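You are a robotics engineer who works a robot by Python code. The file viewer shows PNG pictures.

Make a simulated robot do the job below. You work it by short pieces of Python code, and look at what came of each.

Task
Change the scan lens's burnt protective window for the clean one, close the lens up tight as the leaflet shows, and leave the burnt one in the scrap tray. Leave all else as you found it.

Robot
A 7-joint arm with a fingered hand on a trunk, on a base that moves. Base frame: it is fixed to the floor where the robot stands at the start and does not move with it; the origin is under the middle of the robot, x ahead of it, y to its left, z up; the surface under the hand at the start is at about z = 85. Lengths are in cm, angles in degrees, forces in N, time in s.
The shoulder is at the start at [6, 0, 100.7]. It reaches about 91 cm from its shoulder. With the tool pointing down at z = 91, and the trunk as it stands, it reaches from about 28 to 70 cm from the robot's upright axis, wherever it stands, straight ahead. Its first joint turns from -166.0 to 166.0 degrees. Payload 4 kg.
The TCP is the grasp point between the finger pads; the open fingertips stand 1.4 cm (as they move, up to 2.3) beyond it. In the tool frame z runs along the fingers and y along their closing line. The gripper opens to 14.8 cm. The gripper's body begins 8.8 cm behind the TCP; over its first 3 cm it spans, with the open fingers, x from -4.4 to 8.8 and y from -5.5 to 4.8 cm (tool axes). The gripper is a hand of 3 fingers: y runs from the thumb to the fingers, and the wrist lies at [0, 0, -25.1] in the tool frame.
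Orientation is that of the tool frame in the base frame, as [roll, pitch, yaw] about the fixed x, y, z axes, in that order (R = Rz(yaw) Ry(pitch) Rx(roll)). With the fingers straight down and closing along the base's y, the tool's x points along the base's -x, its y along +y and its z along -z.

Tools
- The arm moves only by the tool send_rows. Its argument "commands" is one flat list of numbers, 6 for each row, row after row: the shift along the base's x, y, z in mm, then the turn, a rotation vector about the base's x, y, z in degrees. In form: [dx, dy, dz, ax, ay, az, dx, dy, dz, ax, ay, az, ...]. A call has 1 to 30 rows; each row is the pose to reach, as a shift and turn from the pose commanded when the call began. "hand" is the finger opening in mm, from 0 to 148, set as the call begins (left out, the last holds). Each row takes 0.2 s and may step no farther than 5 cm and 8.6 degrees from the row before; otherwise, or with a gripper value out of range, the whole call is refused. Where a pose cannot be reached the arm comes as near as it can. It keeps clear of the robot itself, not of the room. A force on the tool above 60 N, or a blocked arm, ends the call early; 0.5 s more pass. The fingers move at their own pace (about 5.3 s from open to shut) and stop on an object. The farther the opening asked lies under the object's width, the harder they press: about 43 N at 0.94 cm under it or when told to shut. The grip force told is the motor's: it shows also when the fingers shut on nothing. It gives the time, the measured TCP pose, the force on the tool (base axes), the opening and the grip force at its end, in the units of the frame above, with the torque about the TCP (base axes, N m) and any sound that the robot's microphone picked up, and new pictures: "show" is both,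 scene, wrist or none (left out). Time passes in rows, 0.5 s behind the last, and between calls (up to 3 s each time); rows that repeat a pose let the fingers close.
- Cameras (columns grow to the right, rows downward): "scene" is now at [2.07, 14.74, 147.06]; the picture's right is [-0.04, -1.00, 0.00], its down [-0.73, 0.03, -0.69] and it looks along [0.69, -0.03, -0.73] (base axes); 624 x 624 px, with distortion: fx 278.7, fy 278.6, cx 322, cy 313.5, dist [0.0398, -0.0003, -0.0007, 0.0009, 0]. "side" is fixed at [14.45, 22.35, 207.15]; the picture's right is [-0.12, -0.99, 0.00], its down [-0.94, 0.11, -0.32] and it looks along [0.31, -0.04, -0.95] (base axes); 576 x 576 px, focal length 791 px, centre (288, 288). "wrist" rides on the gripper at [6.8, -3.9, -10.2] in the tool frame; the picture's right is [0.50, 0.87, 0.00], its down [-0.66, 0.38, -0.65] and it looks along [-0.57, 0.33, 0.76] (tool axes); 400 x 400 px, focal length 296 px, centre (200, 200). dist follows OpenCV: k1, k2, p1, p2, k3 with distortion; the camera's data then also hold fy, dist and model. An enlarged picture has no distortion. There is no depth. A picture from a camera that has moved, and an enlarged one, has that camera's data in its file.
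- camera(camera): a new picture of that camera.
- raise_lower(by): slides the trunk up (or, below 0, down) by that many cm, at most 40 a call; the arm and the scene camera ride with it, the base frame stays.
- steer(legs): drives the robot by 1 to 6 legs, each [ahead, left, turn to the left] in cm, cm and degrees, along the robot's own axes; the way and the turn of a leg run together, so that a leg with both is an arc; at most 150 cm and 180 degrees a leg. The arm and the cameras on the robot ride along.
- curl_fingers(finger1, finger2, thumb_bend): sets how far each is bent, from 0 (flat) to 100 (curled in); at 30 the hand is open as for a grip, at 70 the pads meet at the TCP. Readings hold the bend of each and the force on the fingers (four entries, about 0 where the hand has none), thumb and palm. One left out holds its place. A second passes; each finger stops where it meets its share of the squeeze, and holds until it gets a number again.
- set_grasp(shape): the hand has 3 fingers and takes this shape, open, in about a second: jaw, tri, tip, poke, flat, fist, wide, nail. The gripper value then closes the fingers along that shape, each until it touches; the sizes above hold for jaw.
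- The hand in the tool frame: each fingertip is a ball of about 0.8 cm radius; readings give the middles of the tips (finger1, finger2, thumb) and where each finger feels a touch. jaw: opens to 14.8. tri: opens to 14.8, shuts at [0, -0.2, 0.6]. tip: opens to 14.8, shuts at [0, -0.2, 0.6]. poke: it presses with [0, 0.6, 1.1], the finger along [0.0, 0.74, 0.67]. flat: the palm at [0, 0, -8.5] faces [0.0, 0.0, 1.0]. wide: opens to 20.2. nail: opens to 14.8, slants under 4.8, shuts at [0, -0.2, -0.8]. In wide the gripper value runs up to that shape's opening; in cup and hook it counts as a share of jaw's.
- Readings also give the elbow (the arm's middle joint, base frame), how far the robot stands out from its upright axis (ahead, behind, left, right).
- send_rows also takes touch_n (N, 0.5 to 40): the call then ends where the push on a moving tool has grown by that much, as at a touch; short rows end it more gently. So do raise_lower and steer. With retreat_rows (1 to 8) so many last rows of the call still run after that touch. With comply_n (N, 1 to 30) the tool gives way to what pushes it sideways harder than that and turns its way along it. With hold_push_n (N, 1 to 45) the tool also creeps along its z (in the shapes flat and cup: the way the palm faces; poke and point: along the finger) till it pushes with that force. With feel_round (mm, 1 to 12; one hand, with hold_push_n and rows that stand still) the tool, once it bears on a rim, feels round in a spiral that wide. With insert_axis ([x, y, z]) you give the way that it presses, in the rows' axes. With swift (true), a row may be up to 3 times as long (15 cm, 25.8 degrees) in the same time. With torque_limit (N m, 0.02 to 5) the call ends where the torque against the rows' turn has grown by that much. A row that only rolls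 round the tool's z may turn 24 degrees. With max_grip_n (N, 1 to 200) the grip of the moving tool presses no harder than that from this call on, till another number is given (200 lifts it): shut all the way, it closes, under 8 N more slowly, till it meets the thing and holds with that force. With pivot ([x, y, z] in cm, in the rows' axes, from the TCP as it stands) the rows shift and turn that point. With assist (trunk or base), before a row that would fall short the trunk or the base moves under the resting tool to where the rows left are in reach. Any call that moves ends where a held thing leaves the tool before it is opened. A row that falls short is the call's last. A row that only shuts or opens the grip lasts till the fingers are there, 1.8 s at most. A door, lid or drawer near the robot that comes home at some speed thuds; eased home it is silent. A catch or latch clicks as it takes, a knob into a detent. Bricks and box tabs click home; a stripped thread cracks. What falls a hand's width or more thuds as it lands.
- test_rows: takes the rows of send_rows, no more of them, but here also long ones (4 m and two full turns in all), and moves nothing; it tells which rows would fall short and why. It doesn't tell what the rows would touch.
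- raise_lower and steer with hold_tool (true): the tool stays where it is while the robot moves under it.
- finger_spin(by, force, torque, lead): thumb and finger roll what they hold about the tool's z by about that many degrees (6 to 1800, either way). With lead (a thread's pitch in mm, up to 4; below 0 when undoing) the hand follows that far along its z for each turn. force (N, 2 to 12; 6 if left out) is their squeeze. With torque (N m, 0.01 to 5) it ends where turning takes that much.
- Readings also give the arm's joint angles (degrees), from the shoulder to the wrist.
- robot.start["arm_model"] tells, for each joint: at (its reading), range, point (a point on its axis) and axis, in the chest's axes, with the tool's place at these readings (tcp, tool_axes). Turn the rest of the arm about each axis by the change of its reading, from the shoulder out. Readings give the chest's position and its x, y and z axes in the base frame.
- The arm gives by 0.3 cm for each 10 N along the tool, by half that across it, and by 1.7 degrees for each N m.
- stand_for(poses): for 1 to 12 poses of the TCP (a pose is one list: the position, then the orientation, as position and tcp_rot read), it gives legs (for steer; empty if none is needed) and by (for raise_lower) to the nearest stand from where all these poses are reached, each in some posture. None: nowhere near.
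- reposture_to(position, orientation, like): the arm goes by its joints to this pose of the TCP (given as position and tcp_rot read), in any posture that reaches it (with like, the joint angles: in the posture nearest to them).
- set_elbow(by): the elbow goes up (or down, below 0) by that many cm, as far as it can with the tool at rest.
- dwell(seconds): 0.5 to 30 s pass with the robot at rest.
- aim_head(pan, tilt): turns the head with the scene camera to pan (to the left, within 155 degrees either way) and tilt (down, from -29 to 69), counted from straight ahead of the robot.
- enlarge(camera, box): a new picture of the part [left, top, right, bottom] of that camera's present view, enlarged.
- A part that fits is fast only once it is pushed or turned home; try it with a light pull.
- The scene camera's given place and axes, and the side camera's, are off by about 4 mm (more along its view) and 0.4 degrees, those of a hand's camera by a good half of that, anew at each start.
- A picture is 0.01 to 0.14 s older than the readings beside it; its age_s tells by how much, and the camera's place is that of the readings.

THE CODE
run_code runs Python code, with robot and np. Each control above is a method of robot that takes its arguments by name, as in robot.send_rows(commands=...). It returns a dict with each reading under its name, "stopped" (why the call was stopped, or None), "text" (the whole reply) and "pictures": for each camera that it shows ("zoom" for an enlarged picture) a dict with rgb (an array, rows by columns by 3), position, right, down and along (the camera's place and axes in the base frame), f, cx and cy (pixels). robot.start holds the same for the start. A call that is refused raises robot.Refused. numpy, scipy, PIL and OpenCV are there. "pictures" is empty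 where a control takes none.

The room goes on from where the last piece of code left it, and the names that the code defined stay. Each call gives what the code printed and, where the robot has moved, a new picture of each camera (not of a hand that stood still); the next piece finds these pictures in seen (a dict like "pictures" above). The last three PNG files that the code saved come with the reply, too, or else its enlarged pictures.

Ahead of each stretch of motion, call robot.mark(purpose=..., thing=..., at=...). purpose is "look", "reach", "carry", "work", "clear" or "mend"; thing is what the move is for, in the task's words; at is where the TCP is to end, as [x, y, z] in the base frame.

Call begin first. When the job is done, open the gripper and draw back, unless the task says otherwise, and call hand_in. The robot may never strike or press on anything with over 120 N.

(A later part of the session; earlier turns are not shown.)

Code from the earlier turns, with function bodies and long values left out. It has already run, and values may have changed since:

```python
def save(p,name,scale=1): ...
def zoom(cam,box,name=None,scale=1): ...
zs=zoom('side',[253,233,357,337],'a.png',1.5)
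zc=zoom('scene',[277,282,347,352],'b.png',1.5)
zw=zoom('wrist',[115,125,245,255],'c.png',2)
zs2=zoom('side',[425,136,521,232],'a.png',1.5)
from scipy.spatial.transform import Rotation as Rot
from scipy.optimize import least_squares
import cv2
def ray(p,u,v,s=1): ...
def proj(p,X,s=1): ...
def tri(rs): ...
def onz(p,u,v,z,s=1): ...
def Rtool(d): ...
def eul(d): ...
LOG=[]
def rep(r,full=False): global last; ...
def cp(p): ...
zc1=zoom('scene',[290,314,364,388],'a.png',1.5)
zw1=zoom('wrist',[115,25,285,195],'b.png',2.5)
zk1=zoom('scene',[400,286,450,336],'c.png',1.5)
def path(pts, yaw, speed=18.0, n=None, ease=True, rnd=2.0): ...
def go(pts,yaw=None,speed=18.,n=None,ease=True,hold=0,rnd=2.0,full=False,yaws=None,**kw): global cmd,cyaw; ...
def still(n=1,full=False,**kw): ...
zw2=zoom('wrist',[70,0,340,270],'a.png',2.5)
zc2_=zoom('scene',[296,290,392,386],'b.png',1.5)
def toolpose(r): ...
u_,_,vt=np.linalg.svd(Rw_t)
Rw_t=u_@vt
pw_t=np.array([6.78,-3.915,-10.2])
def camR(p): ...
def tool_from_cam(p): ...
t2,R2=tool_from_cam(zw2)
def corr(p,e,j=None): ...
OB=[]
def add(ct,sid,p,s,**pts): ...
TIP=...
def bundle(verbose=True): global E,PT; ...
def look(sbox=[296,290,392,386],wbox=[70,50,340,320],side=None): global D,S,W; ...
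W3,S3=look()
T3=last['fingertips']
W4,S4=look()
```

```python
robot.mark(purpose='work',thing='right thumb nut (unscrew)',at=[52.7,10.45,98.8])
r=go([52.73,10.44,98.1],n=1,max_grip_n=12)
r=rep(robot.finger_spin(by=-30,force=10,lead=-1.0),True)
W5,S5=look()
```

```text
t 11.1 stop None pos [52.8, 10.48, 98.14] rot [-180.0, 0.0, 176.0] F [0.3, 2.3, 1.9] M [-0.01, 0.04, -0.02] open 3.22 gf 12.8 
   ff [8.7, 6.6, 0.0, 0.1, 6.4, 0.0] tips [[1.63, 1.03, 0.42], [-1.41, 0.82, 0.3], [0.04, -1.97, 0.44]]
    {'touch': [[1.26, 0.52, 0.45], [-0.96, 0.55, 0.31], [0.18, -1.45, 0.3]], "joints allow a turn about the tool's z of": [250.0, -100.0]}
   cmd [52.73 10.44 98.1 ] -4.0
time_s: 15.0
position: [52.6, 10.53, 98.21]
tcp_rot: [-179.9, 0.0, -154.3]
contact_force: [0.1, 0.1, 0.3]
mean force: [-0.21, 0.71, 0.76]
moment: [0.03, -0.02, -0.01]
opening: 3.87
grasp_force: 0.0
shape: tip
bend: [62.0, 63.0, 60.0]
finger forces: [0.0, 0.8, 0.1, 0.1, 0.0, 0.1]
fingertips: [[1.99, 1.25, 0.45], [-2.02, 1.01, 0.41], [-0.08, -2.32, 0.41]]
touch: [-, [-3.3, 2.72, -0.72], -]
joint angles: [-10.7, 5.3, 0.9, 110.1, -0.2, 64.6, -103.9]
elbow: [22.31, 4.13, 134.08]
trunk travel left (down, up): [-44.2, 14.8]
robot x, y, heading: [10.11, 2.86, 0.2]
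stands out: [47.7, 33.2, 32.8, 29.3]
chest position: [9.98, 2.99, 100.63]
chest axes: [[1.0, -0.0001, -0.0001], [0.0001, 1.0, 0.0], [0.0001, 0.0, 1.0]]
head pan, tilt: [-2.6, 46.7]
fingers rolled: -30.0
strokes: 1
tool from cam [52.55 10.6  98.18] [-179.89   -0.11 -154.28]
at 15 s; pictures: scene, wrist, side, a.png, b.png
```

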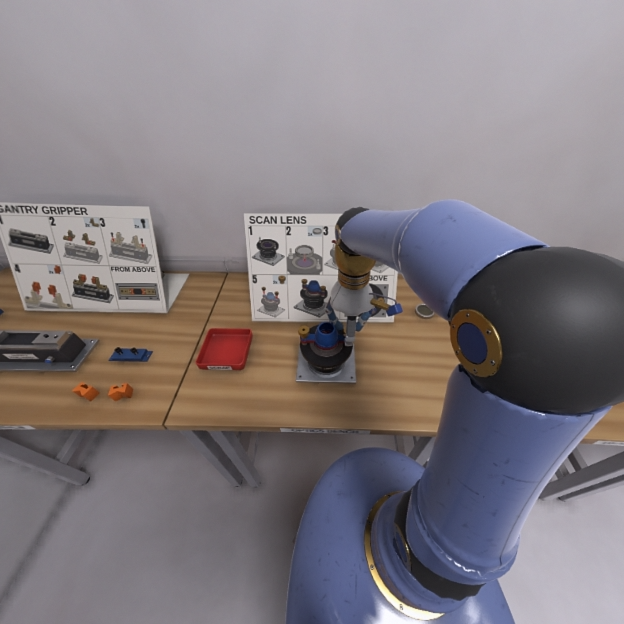

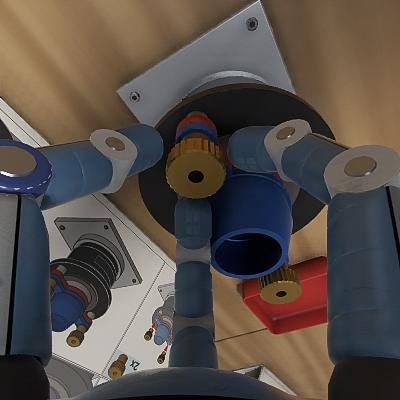

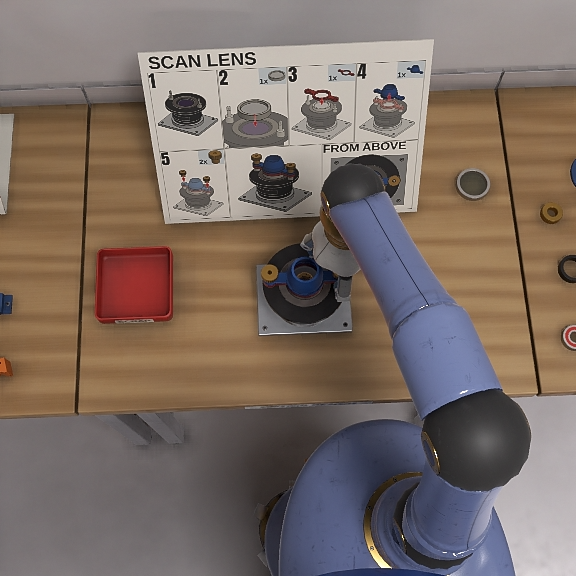

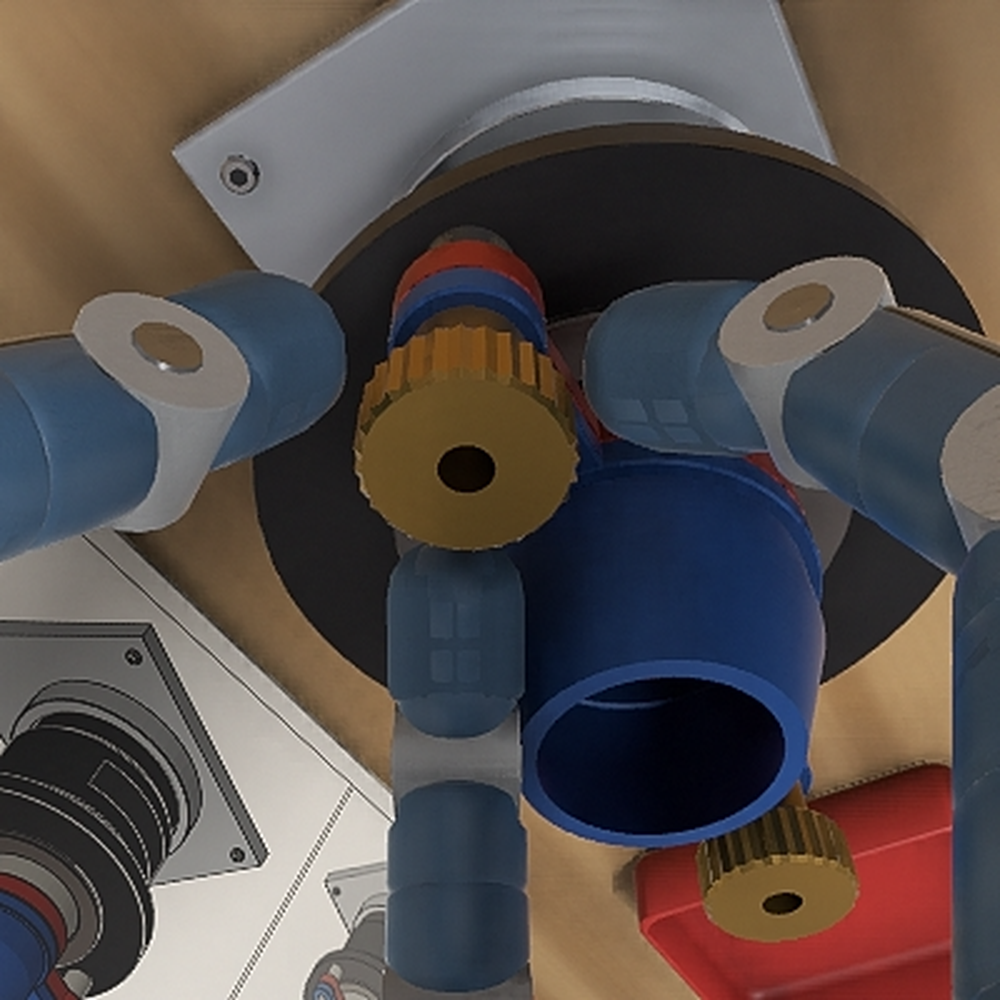

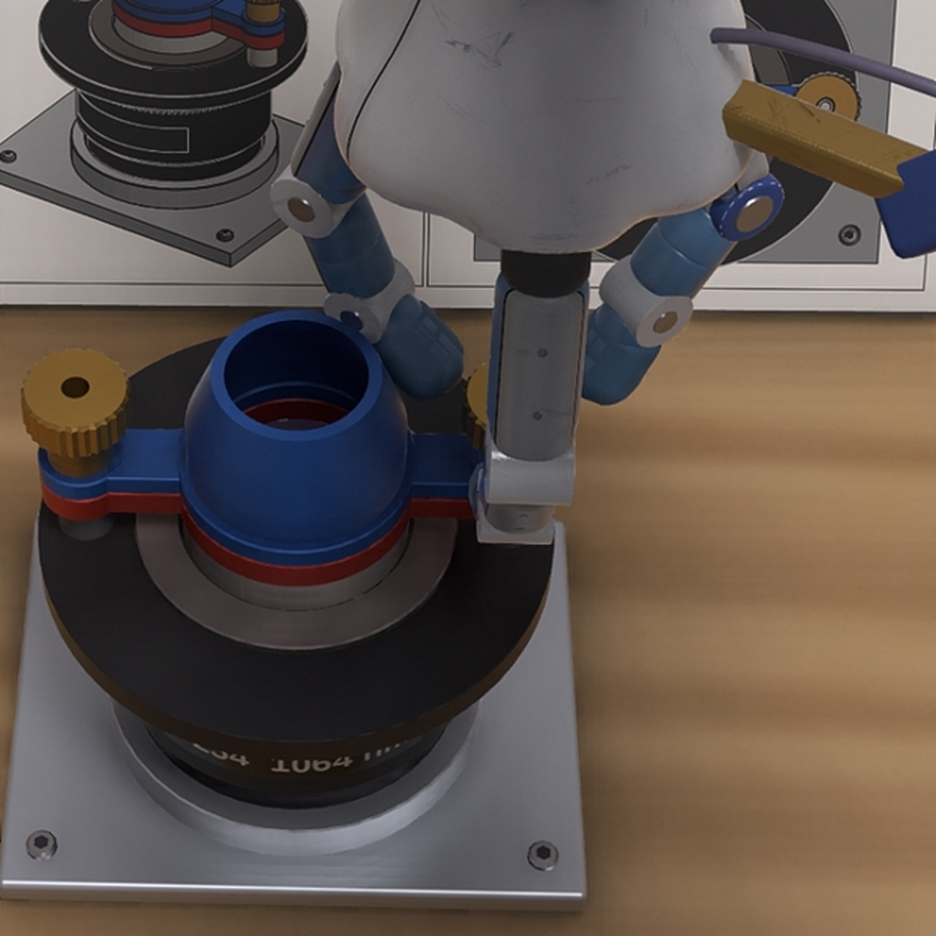

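```python
from scipy import ndimage as ndi
add('wrist',5,W5,2.5,nutR=(466,469),sBR=(239,176),nutL=(782,903),noz=(662,753))
bundle()
def hole(p,guess,s=2.5,rad=45):
    a=np.asarray(p['rgb']).astype(float);g=a[...,0]*0.6+a[...,1]*0.4
    u0,v0=guess[0]/s,guess[1]/s
    yy,xx=np.mgrid[:g.shape[0],:g.shape[1]]+0.5
    for it in range(3):
        m=(xx-u0)**2+(yy-v0)**2<(rad/s*(1.6 if it==0 else 1))**2
        hi=np.percentile(g[m],70);b=m&(g<hi*0.62)
        lab,n=ndi.label(b)
        k=1+np.argmax([(lab==i+1).sum()/(1+0.1*np.hypot(xx[lab==i+1].mean()-u0,yy[lab==i+1].mean()-v0)) for i in range(n)])
        u0,v0=xx[lab==k].mean(),yy[lab==k].mean()
    return np.array([u0*s,v0*s]),(lab==k).sum()
for w in (W3,W4,W5): print(hole(w,(464,462)))
def nutpic():
    global W
    W=zoom('wrist',[70,50,340,320]);h=hole(W,(464,462));return h[0]
cmd=np.array([52.68,10.48,98.13]);cyaw=26.0
def rows_to(seq,quiet=True,**kw):
    # seq: list of (pos,yaw) absolute
    global cmd,cyaw,last
    rows=[list((np.array(p)-cmd)*10)+[0,0,y-cyaw] for p,y in seq]
    r=robot.send_rows(commands=[round(float(v),3) for q in rows for v in q],**kw)
    cmd=np.array(seq[-1][0],float);cyaw=float(seq[-1][1]);last=r;LOG.append({k:v for k,v in r.items() if k!='pictures'})
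    if not quiet: rep(r)
    else: print(f"t{r['time_s']} pos{r['position']} yaw{r['tcp_rot'][2]} F{r.get('mean force',r['contact_force'])} M{r['moment']} op{r['opening']} ff{[r['finger forces'][i] for i in (0,1,4)]}",r['stopped'] or '',{k:v for k,v in r.items() if 'sound' in k or 'hear' in k} or '')
    return r
def turn_rows(y1,dz=0,first=True):
    n=int(np.ceil(abs(y1-cyaw)/(20. if dz==0 else 8.4)))
    return ([(cmd.copy(),cyaw)] if first else [])+[(cmd+[0,0,dz*(i+1)/n],cyaw+(y1-cyaw)*(i+1)/n) for i in range(n)]
r=rows_to(turn_rows(-31,first=False));print(nutpic(),r['fingertips'],r.get('touch'));Wa=W
r=rows_to(turn_rows(23),hand=0,max_grip_n=14);print(nutpic(),r['fingertips'],r.get('touch'));Wb=W
save(Wa,'a.png',2.5);save(Wb,'b.png',2.5)
```

```text
cost 25.45908257790789 155
side [-0.1   0.15  0.36  0.12 -0.17 -0.12] [0.21 0.21 0.31 0.11 0.1  0.14]
scene [-0.26  0.01 -0.05  0.04 -0.5   0.25] [0.14 0.18 0.18 0.16 0.12 0.12]
wrist [0.18 0.23 0.42 0.16 0.05 0.1 ] [0.04 0.04 0.11 0.09 0.1  0.11]
('scene', 0) [-0.    0.01  0.    0.01 -0.    0.01]
('scene', 1) [ 0.    0.01 -0.    0.01  0.    0.  ]
('wrist', 0) [ 0.03 -0.02 -0.02 -0.03 -0.01  0.  ]
('wrist', 1) [-0.07 -0.01  0.01  0.    0.04  0.  ]
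('wrist', 2) [ 0.    0.05  0.   -0.01 -0.02 -0.  ]
('wrist', 3) [-0.05  0.08 -0.01  0.03  0.01  0.02]
('wrist', 5) [ 0.09 -0.13  0.01 -0.01  0.01 -0.03]
noz [53.02 15.71 98.59] [0.07 0.06 0.11]
nutL [53.42 20.92 98.04] [0.08 0.06 0.11]
nutR [52.67 10.53 98.04] [0.07 0.05 0.11]
sBR [57.48  8.96 85.73] [0.09 0.06 0.14]
sFL [48.61 22.48 85.73] [0.08 0.07 0.14]
sFR [47.69  9.7  85.73] [0.07 0.06 0.14]
win [ 69.76 -15.15  85.77] [0.2  0.13 0.28]
(array([464.38, 458.78]), np.int64(349))
(array([458.25, 463.34]), np.int64(347))
(array([466.55, 469.22]), np.int64(344))
t16.1 pos[52.49, 10.47, 98.31] yaw149.0 F[-2.2, -1.7, 1.0] M[-0.01, 0.01, 0.07] op4.11 ff[1.8, 0.1, 0.0]  
[453.38 472.76] [[2.32, 1.14, 0.51], [-2.43, 1.42, 0.5], [-0.01, -2.79, 0.61]] [[2.68, 2.01, 0.98], None, None]
t18.6 pos[52.53, 10.43, 98.25] yaw-156.8 F[-3.3, -0.6, 0.6] M[-0.02, 0.04, -0.06] op2.54 ff[13.5, 11.6, 10.4]  
[454.67 470.88] [[1.51, 0.89, 0.58], [-1.45, 0.79, 0.55], [0.01, -1.87, 0.5]] [[1.11, 0.58, 0.47], [-0.98, 0.49, 0.58], [0.04, -1.39, 0.45]]
at 19 s; pictures: scene, wrist, side, a.png, b.png
```

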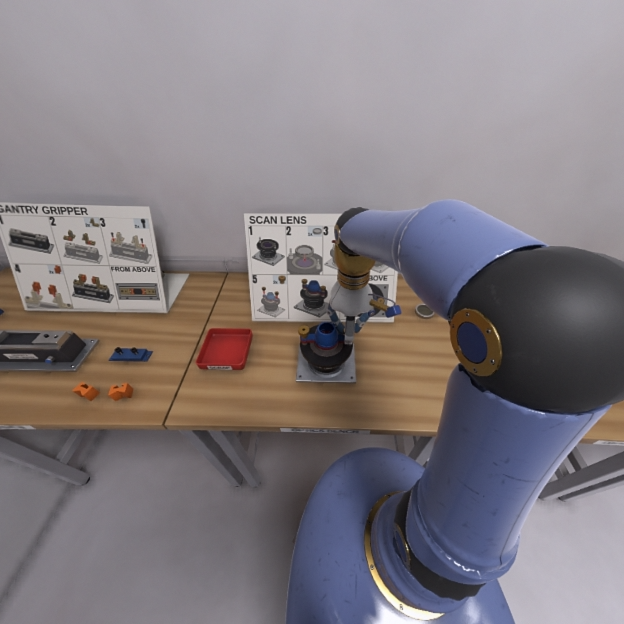

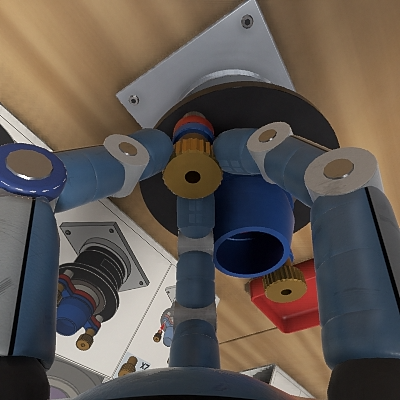

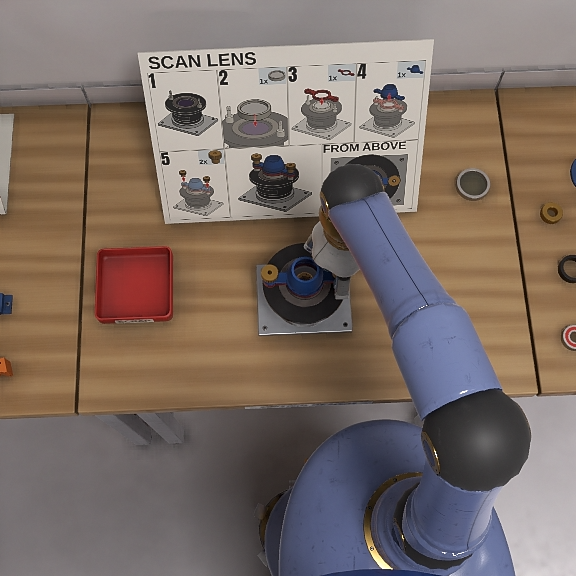

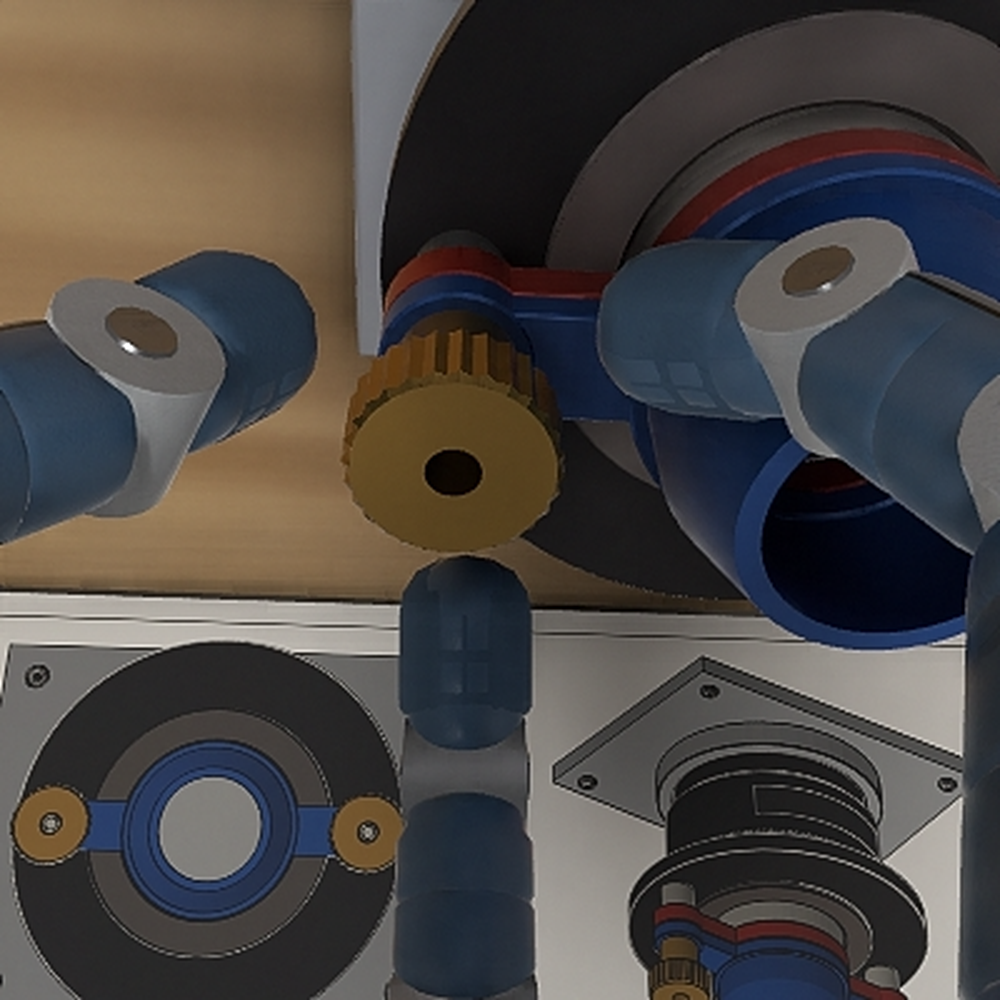

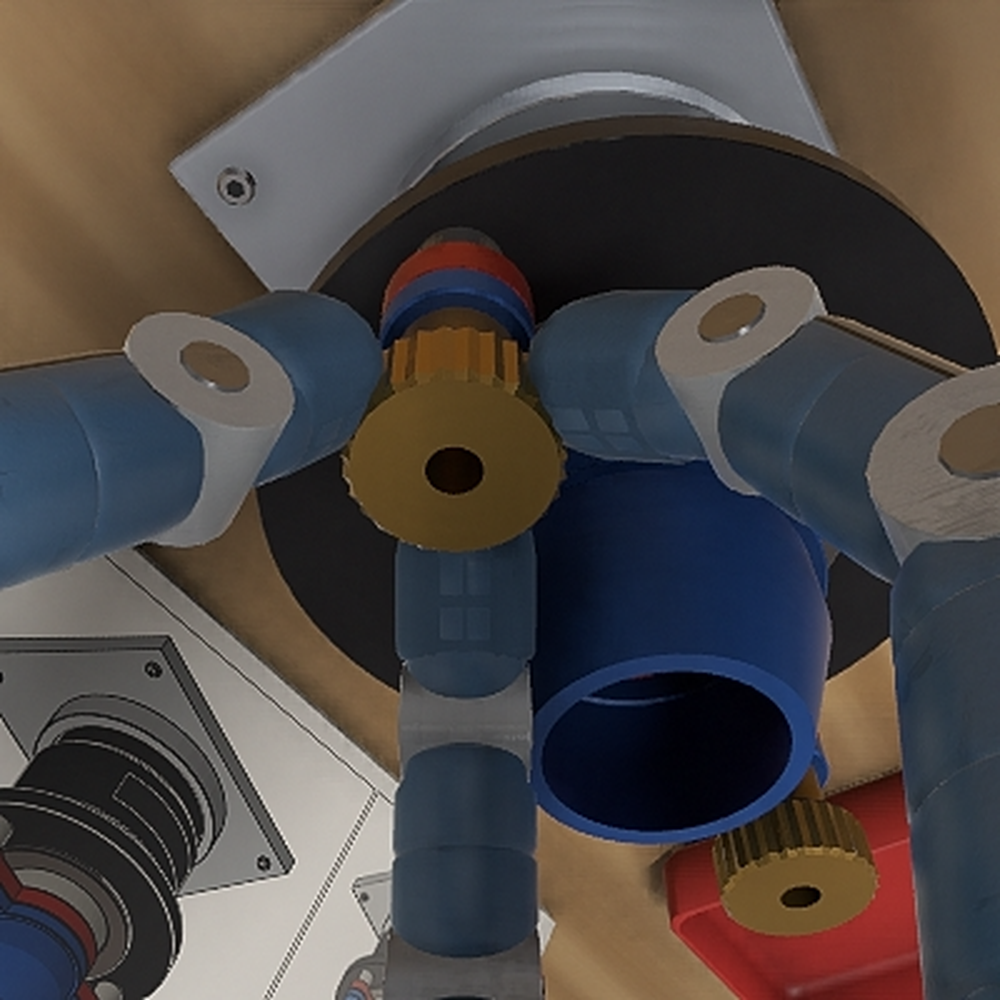

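```python
def roll(y1,shift=(0,0,0),first=True,hold=0,step=19.,**kw):
    shift=np.array(shift,float);n=int(np.ceil(abs(y1-cyaw)/step))
    pre=[(cmd.copy(),cyaw)] if first else []
    seq=pre+[(cmd+shift*(i+1)/n,cyaw+(y1-cyaw)*(i+1)/n) for i in range(n)]
    try: return rows_to(seq+[seq[-1]]*hold,**kw)
    except robot.Refused as e:
        print('(refused:',str(e)[:100],')')
        seq=pre+[(cmd+shift,cyaw+np.sign(y1-cyaw)*8)]
        y0=seq[-1][1];n=int(np.ceil(abs(y1-y0)/max(step,23.5)))
        seq+=[(cmd+shift,y0+(y1-y0)*(i+1)/n) for i in range(n)]
        return rows_to(seq+[seq[-1]]*hold,**kw)
turned=84
for i in range(3):
    r=roll(-31,shift=(-0.03,-0.11,0) if i==0 else (0,0,0),hand=34);print('   open',nutpic(),r['fingertips'],r.get('touch'));Wa=W
    if r['stopped'] or max(r['finger forces'])>3: break
    r=roll(23,shift=(0,0,0.025),hand=0,max_grip_n=12);turned+=54;print('   shut',turned,nutpic(),r['fingertips']);Wb=W
    if r['stopped']: break
save(Wa,'a.png',2.5);save(Wb,'b.png',2.5)
```

```text
t20.6 pos[52.74, 10.48, 98.1] yaw148.9 F[-0.9, -0.6, 0.3] M[0.0, 0.04, 0.07] op3.29 ff[0.9, 0.0, 0.0]  
   open [463.41 472.88] [[2.16, 1.22, 0.64], [-2.1, 1.21, 0.59], [-0.03, -2.46, 0.68]] [[3.27, 2.8, -0.59], None, None]
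t22.9 pos[52.56, 10.29, 98.12] yaw-157.2 F[-2.4, -0.7, -0.3] M[0.0, 0.08, -0.02] op2.08 ff[9.3, 6.7, 7.5]  
   shut 138 [465.79 475.37] [[1.64, 0.93, 0.64], [-1.45, 0.97, 0.51], [0.0, -1.81, 0.58]]
t25.0 pos[52.5, 10.4, 98.26] yaw148.9 F[0.2, 1.2, 0.6] M[-0.01, 0.02, 0.01] op3.37 ff[0.3, 0.0, 0.0]  
   open [460.48 471.14] [[2.13, 1.22, 0.58], [-2.18, 1.14, 0.65], [-0.02, -2.57, 0.57]] None
t27.3 pos[52.53, 10.41, 98.26] yaw-157.1 F[-2.4, -1.2, -0.1] M[-0.02, 0.03, -0.04] op1.99 ff[9.5, 6.5, 7.5]  
   shut 192 [466.38 471.85] [[1.65, 1.02, 0.58], [-1.52, 0.85, 0.53], [0.07, -1.77, 0.57]]
t29.5 pos[52.72, 10.34, 98.15] yaw149.0 F[0.5, -0.7, -0.2] M[0.02, 0.04, 0.04] op3.32 ff[0.6, 0.0, 0.0]  
   open [464.89 468.82] [[2.19, 1.26, 0.61], [-2.2, 1.2, 0.6], [-0.03, -2.51, 0.62]] [[3.24, 2.81, -0.55], None, None]
t31.6 pos[52.7, 10.33, 98.26] yaw-157.0 F[0.3, 0.5, -0.6] M[0.0, 0.01, -0.01] op1.99 ff[11.7, 8.9, 10.8]  
   shut 246 [466.95 470.38] [[1.53, 0.96, 0.65], [-1.55, 0.87, 0.5], [-0.05, -1.83, 0.62]]
at 32 s; pictures: scene, wrist, side, a.png, b.png
```

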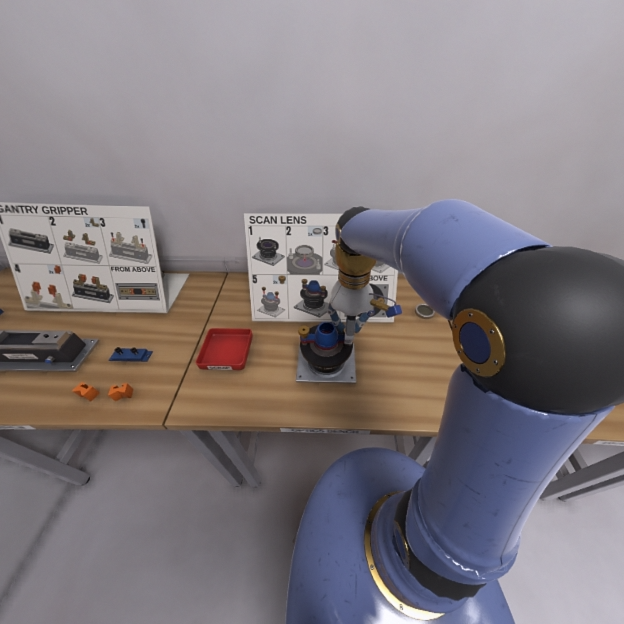

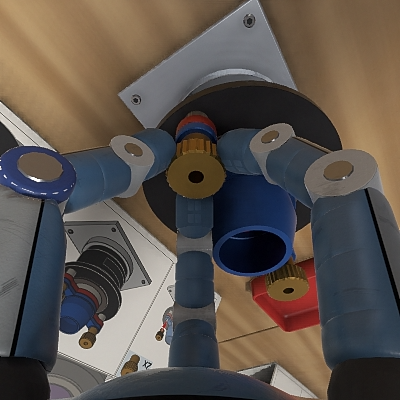

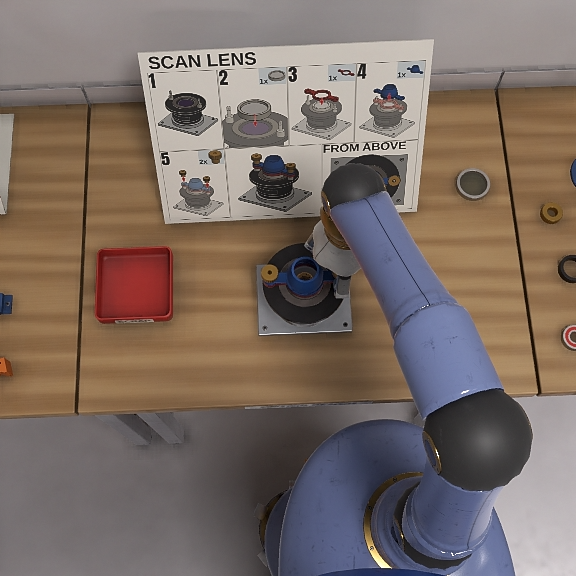

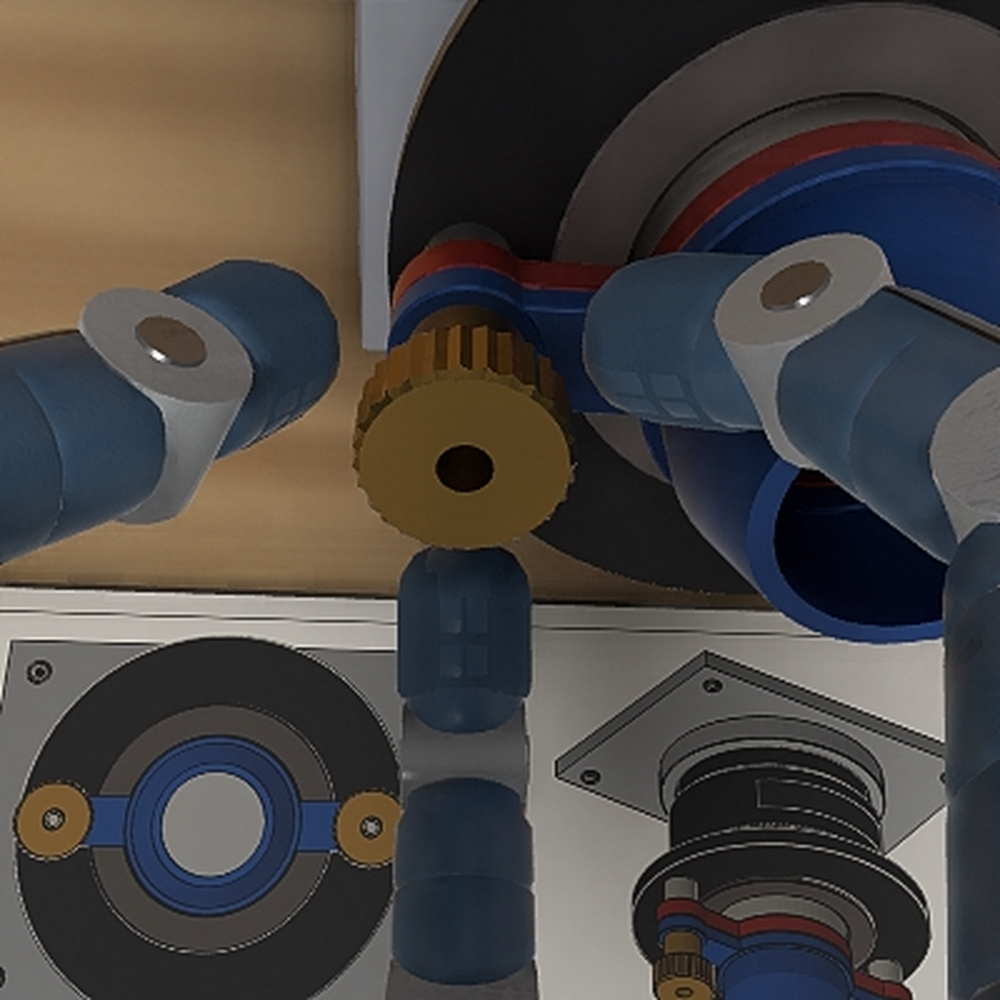

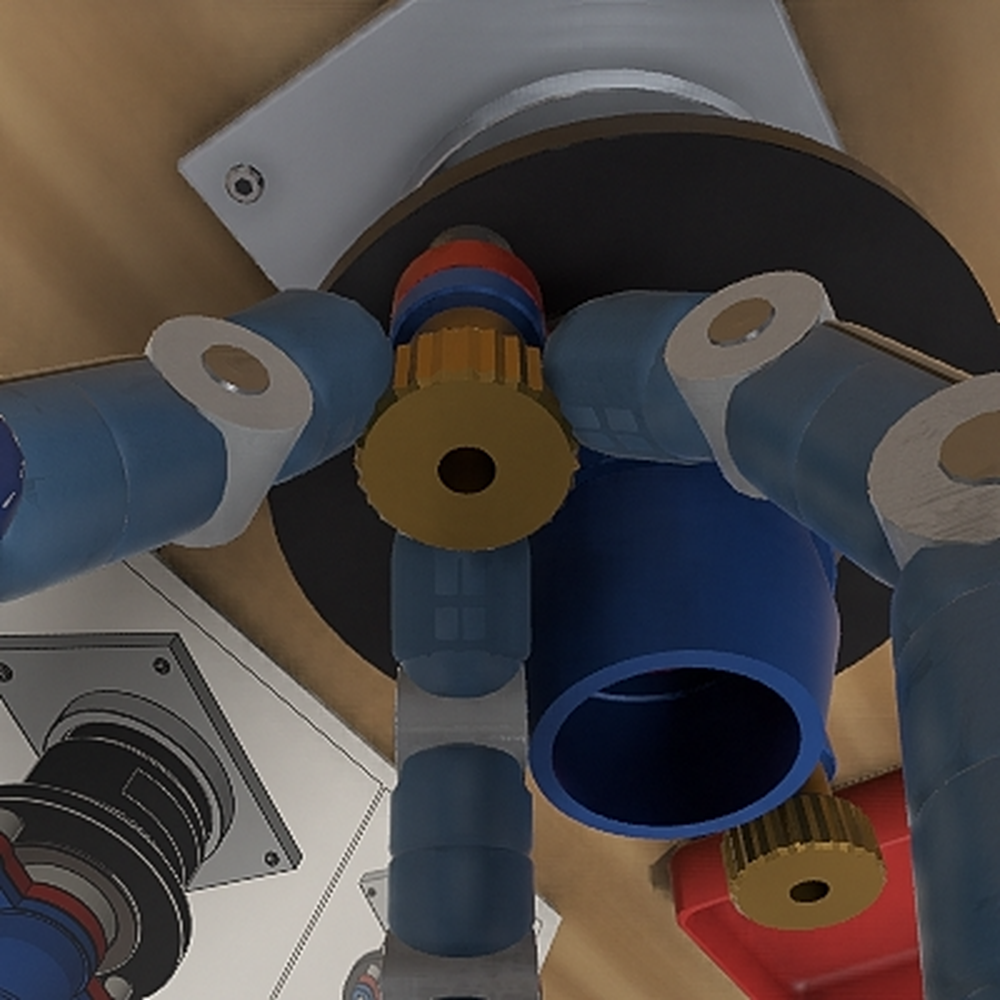

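```python
def match(ref,p,box,s=2.5,m=14):
    a=cv2.cvtColor(np.asarray(ref['rgb']).astype(np.uint8),cv2.COLOR_RGB2BGR).astype(np.float32);b=cv2.cvtColor(np.asarray(p['rgb']).astype(np.uint8),cv2.COLOR_RGB2BGR).astype(np.float32)
    l,t,r_,bo=[int(v/s) for v in box]
    R=cv2.matchTemplate(b[t-m:bo+m,l-m:r_+m],a[t:bo,l:r_],cv2.TM_CCOEFF_NORMED)
    j,i=np.unravel_index(R.argmax(),R.shape);j=min(max(j,1),2*m-1);i=min(max(i,1),2*m-1)
    di=0.5*(R[j,i-1]-R[j,i+1])/(R[j,i-1]-2*R[j,i]+R[j,i+1]);dj=0.5*(R[j-1,i]-R[j+1,i])/(R[j-1,i]-2*R[j,i]+R[j+1,i])
    return np.array([i+di-m,j+dj-m])*s
REFb=Wb;hb0=hole(REFb,(464,462))[0]
def rise(p,ref,h0):
    d=match(ref,p,(395,225,545,300));h=hole(p,(464,462))[0]
    return round(((h[1]-h0[1])-d[1]*1.45)/53,3)
def unscrew(n,y0,y1,ref,h0,pitch=0.1,pull=0.12,lift0=0.0):
    global turned,Wa,Wb,pulled
    for i in range(n):
        r=roll(y0,shift=(0,0,-pulled+(lift0 if i==0 else 0)),hand=33);pulled=0
        if r['stopped'] or max(r['finger forces'])>3: print('touch',r.get('touch'));break
        r=roll(y1,shift=(0,0,pull+pitch*(y1-y0)/360),hand=0,max_grip_n=12);pulled=pull;turned+=y1-y0
        h=nutpic();Wb=W;print('      turned',turned,'hole',h,'rise',rise(W,ref,h0),'z',round(cmd[2],3))
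        if r['stopped'] or r['contact_force'][2]>-0.5 or 'sound' in r['text']: break
    save(Wb,'b.png',2.5)
pulled=0
unscrew(5,-29,23,REFb,hb0,lift0=0.03)
```

```text
t33.7 pos[52.55, 10.5, 98.43] yaw150.6 F[-0.2, -0.6, 0.3] M[-0.02, 0.03, 0.01] op3.27 ff[0.3, 0.1, 0.0]  
t35.7 pos[52.68, 10.54, 98.36] yaw-156.7 F[-2.5, 2.4, -0.2] M[-0.04, 0.02, -0.02] op2.07 ff[11.4, 10.9, 10.0]  
      turned 298 hole [463.09 467.4 ] rise -0.023 z 98.369
at 36 s; pictures: scene, wrist, side, b.png
```

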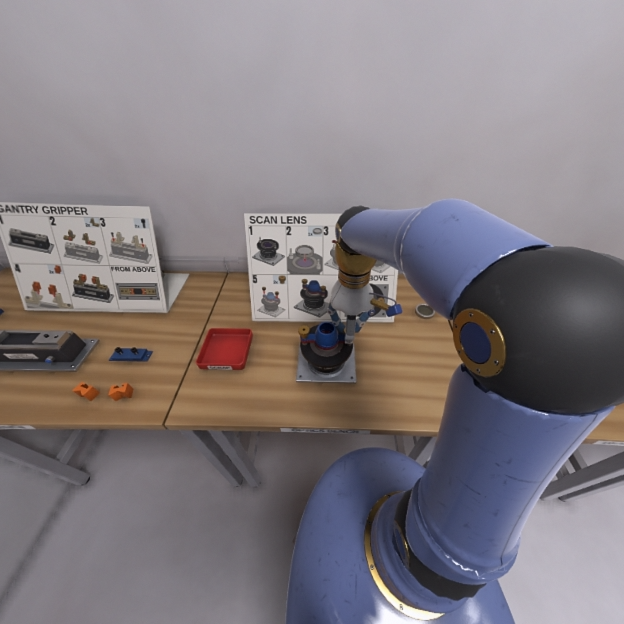

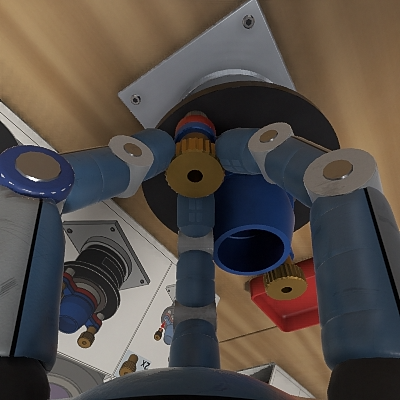

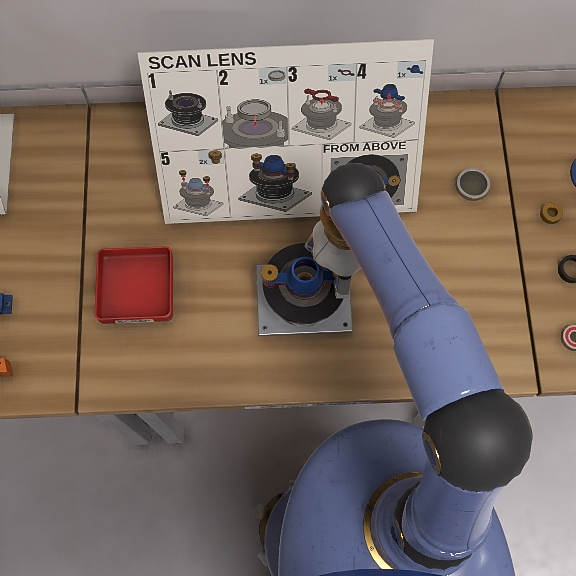

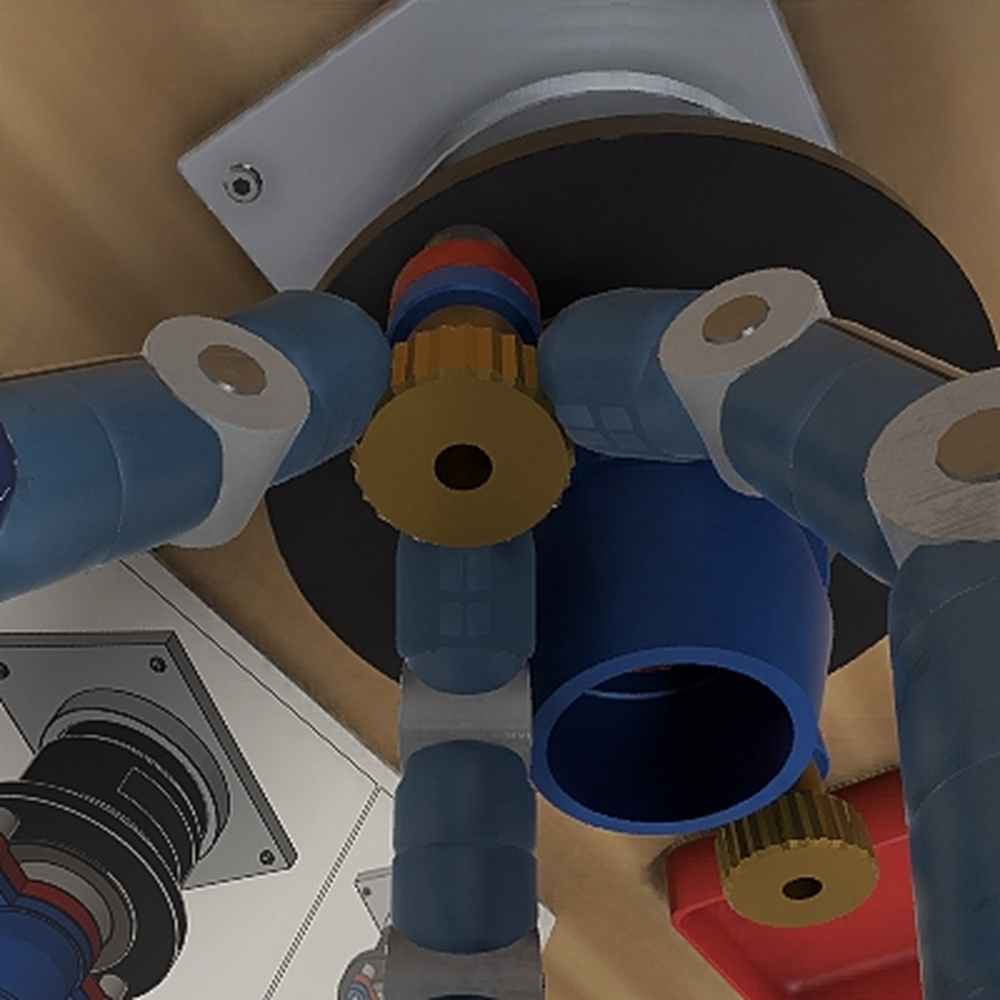

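```python
r=roll(-29,shift=(0,0,-pulled),hand=33);pulled=0
W6,S6=look()
def sholes(S): return hole(S,(519,391),1.5,22)[0],hole(S,(76,386),1.5,22)[0]
for s_ in (S3,S4,S6):
    a,b=sholes(s_);print(a,b,a-b)
```

```text
t37.8 pos[52.73, 10.49, 98.42] yaw150.7 F[-0.1, 0.3, 0.0] M[0.03, -0.01, 0.0] op3.3 ff[0.2, 0.1, 0.1]  
tool from cam [52.69 10.73 98.33] [-179.8     0.04  150.66]
[519.17 394.57] [ 75.85 387.15] [443.32   7.42]
[519.86 394.44] [ 76.88 387.02] [442.97   7.43]
[519.59 392.48] [ 75.98 387.28] [443.61   5.2 ]
at 38 s; pictures: scene, wrist, side, a.png, b.png
```

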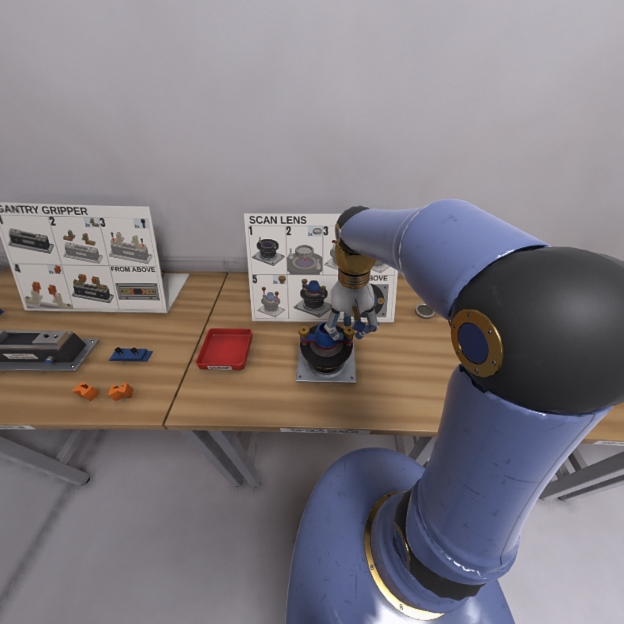

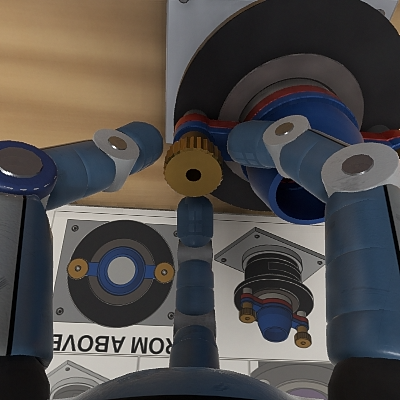

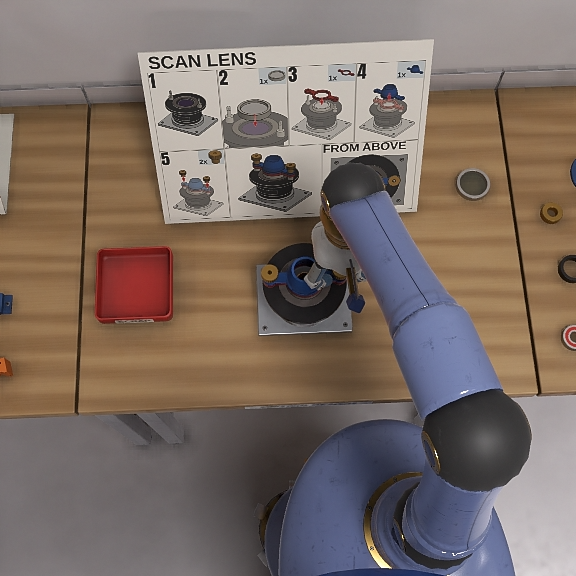

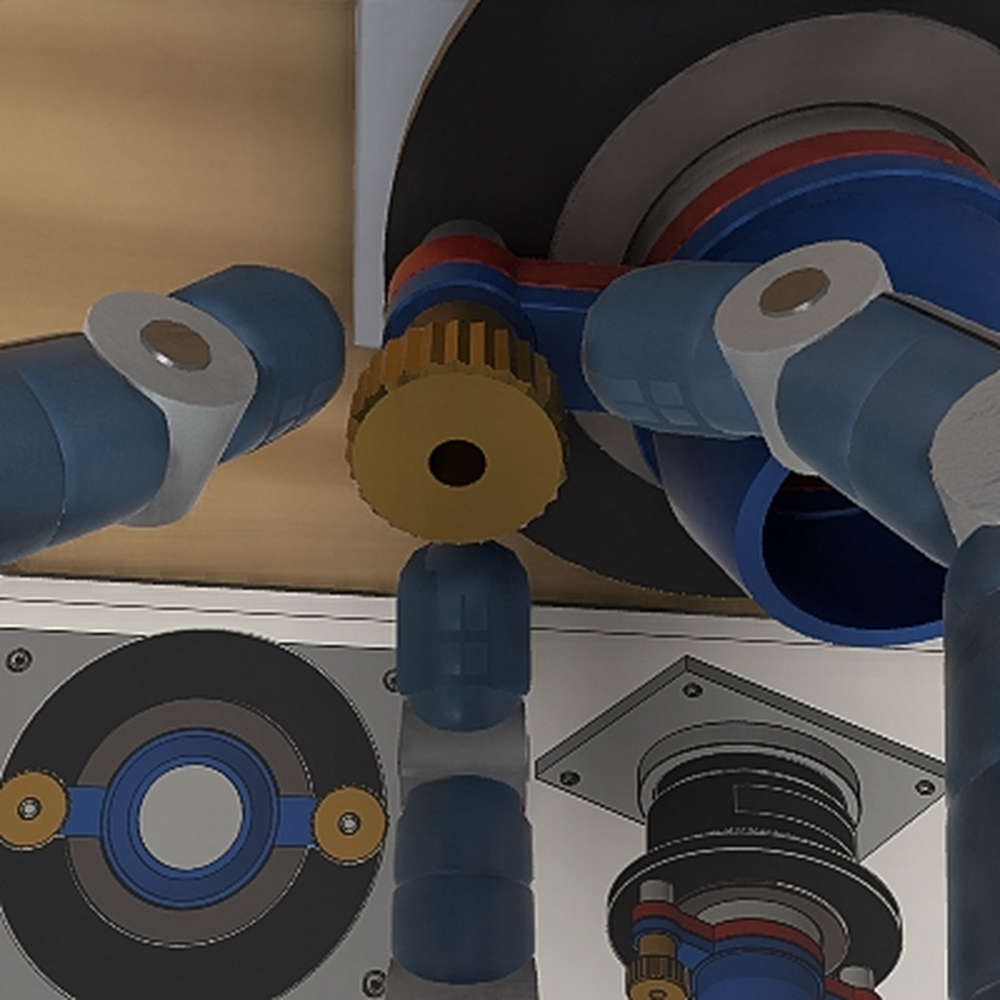

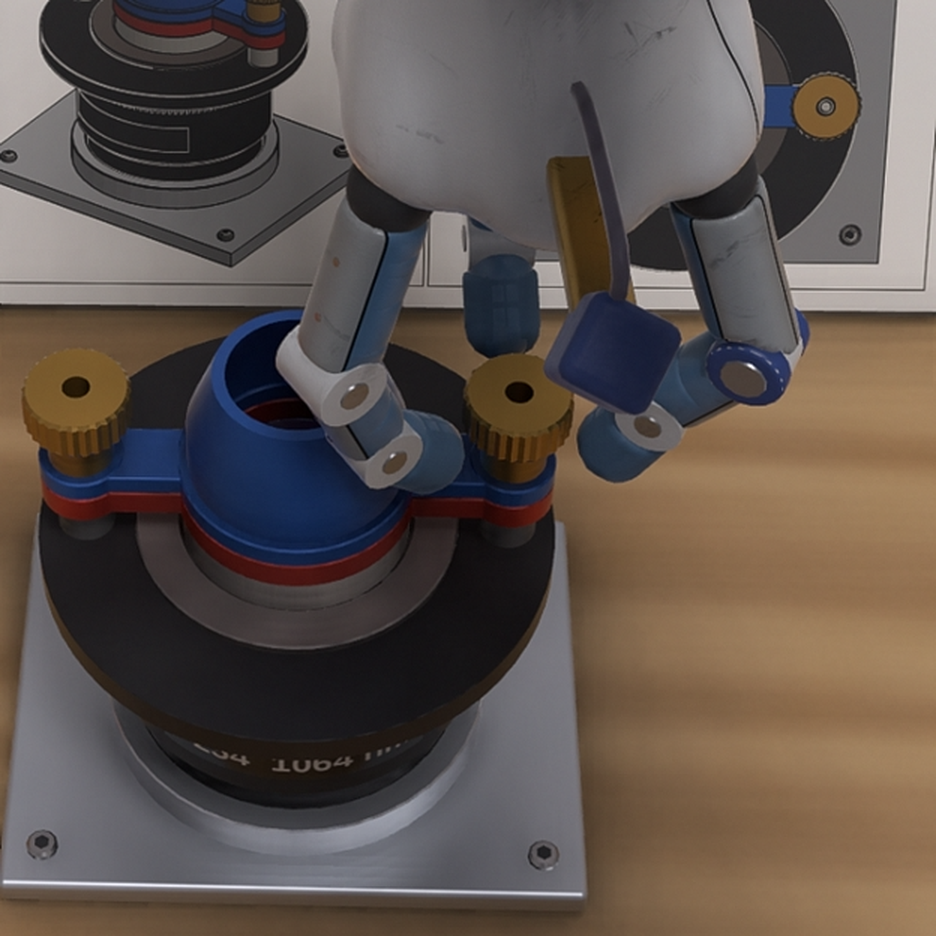

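```python
def latfix(h,yaw,gain=0.5,u0=464.0):
    az=np.radians(120+yaw);d=(h[0]-u0)/87.0
    return gain*d*np.array([np.cos(az),np.sin(az),0]) if abs(d)>0.04 else np.zeros(3)
def srise():
    global S
    S=zoom('scene',[296,290,392,386]);a=hole(S,(519.5,394.5-27*nr),1.5,22)[0];b=hole(S,(76,386),1.5,22)[0]
    return (7.42-(a-b)[1])/27.2
nr=0.08
def unscrewR(n,pull=0.15):
    global turned,nr,Wb,Wa
    for i in range(n):
        half=26+12*nr;y1=-4+half+1;y0=-4-half+1;st=y1-cyaw
        r=roll(y1,shift=(0,0,pull+0.1*st/360),hand=0,max_grip_n=12);turned+=st
        h=nutpic();Wb=W;wr=rise(W,REFb,hb0)+0.065;print('      turned',round(turned),'hole',h,'wrist rise',round(wr,3),'z',round(cmd[2],3))
        if r['stopped'] or wr-(nr+0.015)>0.09 or 'sound' in r['text']: print('free?');break
        r=roll(y0,shift=latfix(h,cyaw)+[0,0,-pull],hand=33)
        h=nutpic();Wa=W;old=nr;nr=srise();print('      open hole',h,'rise',round(nr,3))
        if r['stopped'] or max(r['finger forces'])>3 or nr<old-0.02: break
    save(Wb,'a.png',2.5);save(S,'b.png',1.5)
unscrewR(8)
```

```text
t40.0 pos[52.57, 10.47, 98.33] yaw-156.2 F[-1.6, 0.3, -0.1] M[0.04, -0.01, -0.01] op2.12 ff[9.7, 7.7, 8.0]  
      turned 351 hole [463.83 467.09] wrist rise 0.063 z 98.414
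t42.1 pos[52.6, 10.43, 98.28] yaw149.8 F[0.1, 0.2, 0.1] M[0.0, 0.02, 0.0] op3.27 ff[0.3, 0.0, 0.1]  
      open hole [458.67 472.75] rise 0.101
t44.2 pos[52.59, 10.45, 98.34] yaw-155.6 F[-0.8, 1.2, -3.6] M[-0.01, -0.03, -0.04] op2.2 ff[10.4, 10.1, 9.8]  
      turned 405 hole [465.92 468.09] wrist rise 0.077 z 98.429
t46.3 pos[52.6, 10.38, 98.37] yaw149.5 F[-0.2, 0.1, -0.6] M[0.04, 0.04, -0.03] op3.22 ff[0.1, 0.0, 0.0]  
      open hole [463.96 471.74] rise 0.112
t48.2 pos[52.74, 10.43, 98.39] yaw-155.7 F[-1.5, -0.3, -3.3] M[0.02, 0.03, -0.03] op2.31 ff[11.3, 9.3, 9.4]  
      turned 460 hole [464.08 468.92] wrist rise 0.121 z 98.444
t50.5 pos[52.78, 10.44, 98.44] yaw149.6 F[-0.2, -0.2, -0.5] M[0.05, 0.01, 0.04] op3.3 ff[0.5, 0.0, 0.0]  
      open hole [455.14 466.46] rise 0.122
t52.5 pos[52.67, 10.54, 98.3] yaw-155.5 F[-3.1, 1.5, -3.5] M[-0.01, 0.04, -0.06] op2.28 ff[11.4, 9.7, 9.2]  
      turned 515 hole [461.46 464.89] wrist rise 0.097 z 98.46
t55.0 pos[52.84, 10.48, 98.34] yaw149.4 F[-1.1, 0.5, 0.6] M[0.03, -0.02, 0.0] op3.34 ff[0.7, 0.0, 0.0]  
      open hole [458.41 460.84] rise 0.141
t57.1 pos[52.61, 10.44, 98.37] yaw-155.2 F[-3.7, 2.2, -3.8] M[-0.02, 0.02, -0.06] op2.32 ff[11.9, 11.0, 8.3]  
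      turned 570 hole [458.95 466.38] wrist rise 0.145 z 98.475
t59.8 pos[52.75, 10.31, 98.38] yaw149.1 F[0.5, -0.2, 0.6] M[0.03, 0.01, 0.03] op3.24 ff[0.9, 0.0, 0.0]  
      open hole [460.54 463.81] rise 0.16
t61.8 pos[52.7, 10.34, 98.39] yaw-154.8 F[-2.7, 1.0, -3.2] M[0.03, 0.01, -0.02] op2.09 ff[12.5, 8.9, 11.2]  
      turned 625 hole [467.98 467.86] wrist rise 0.107 z 98.49
t63.9 pos[52.75, 10.26, 98.36] yaw148.5 F[0.3, -0.1, 0.7] M[0.0, 0.01, 0.05] op3.27 ff[0.7, 0.1, 0.1]  
      open hole [464.47 465.9 ] rise 0.171
t66.0 pos[52.62, 10.57, 98.32] yaw-154.7 F[-3.5, 0.5, -3.6] M[-0.02, 0.03, -0.02] op2.11 ff[12.8, 9.3, 9.7]  
      turned 681 hole [464.84 466.23] wrist rise 0.164 z 98.506
t68.7 pos[52.72, 10.42, 98.44] yaw148.7 F[-0.5, -0.6, 0.9] M[0.03, 0.01, 0.02] op3.29 ff[0.8, 0.0, 0.0]  
      open hole [456.84 463.82] rise 0.187
t71.0 pos[52.67, 10.4, 98.47] yaw-154.4 F[-2.3, 0.5, -3.3] M[0.02, 0.04, -0.04] op2.03 ff[13.2, 9.8, 10.4]  
      turned 738 hole [468.44 466.96] wrist rise 0.158 z 98.522
t73.5 pos[52.67, 10.38, 98.35] yaw148.5 F[0.0, -0.2, -0.8] M[0.02, -0.01, 0.02] op3.23 ff[0.2, 0.0, 0.0]  
      open hole [464.05 471.44] rise 0.21
at 73 s; pictures: scene, wrist, side, a.png, b.png
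```

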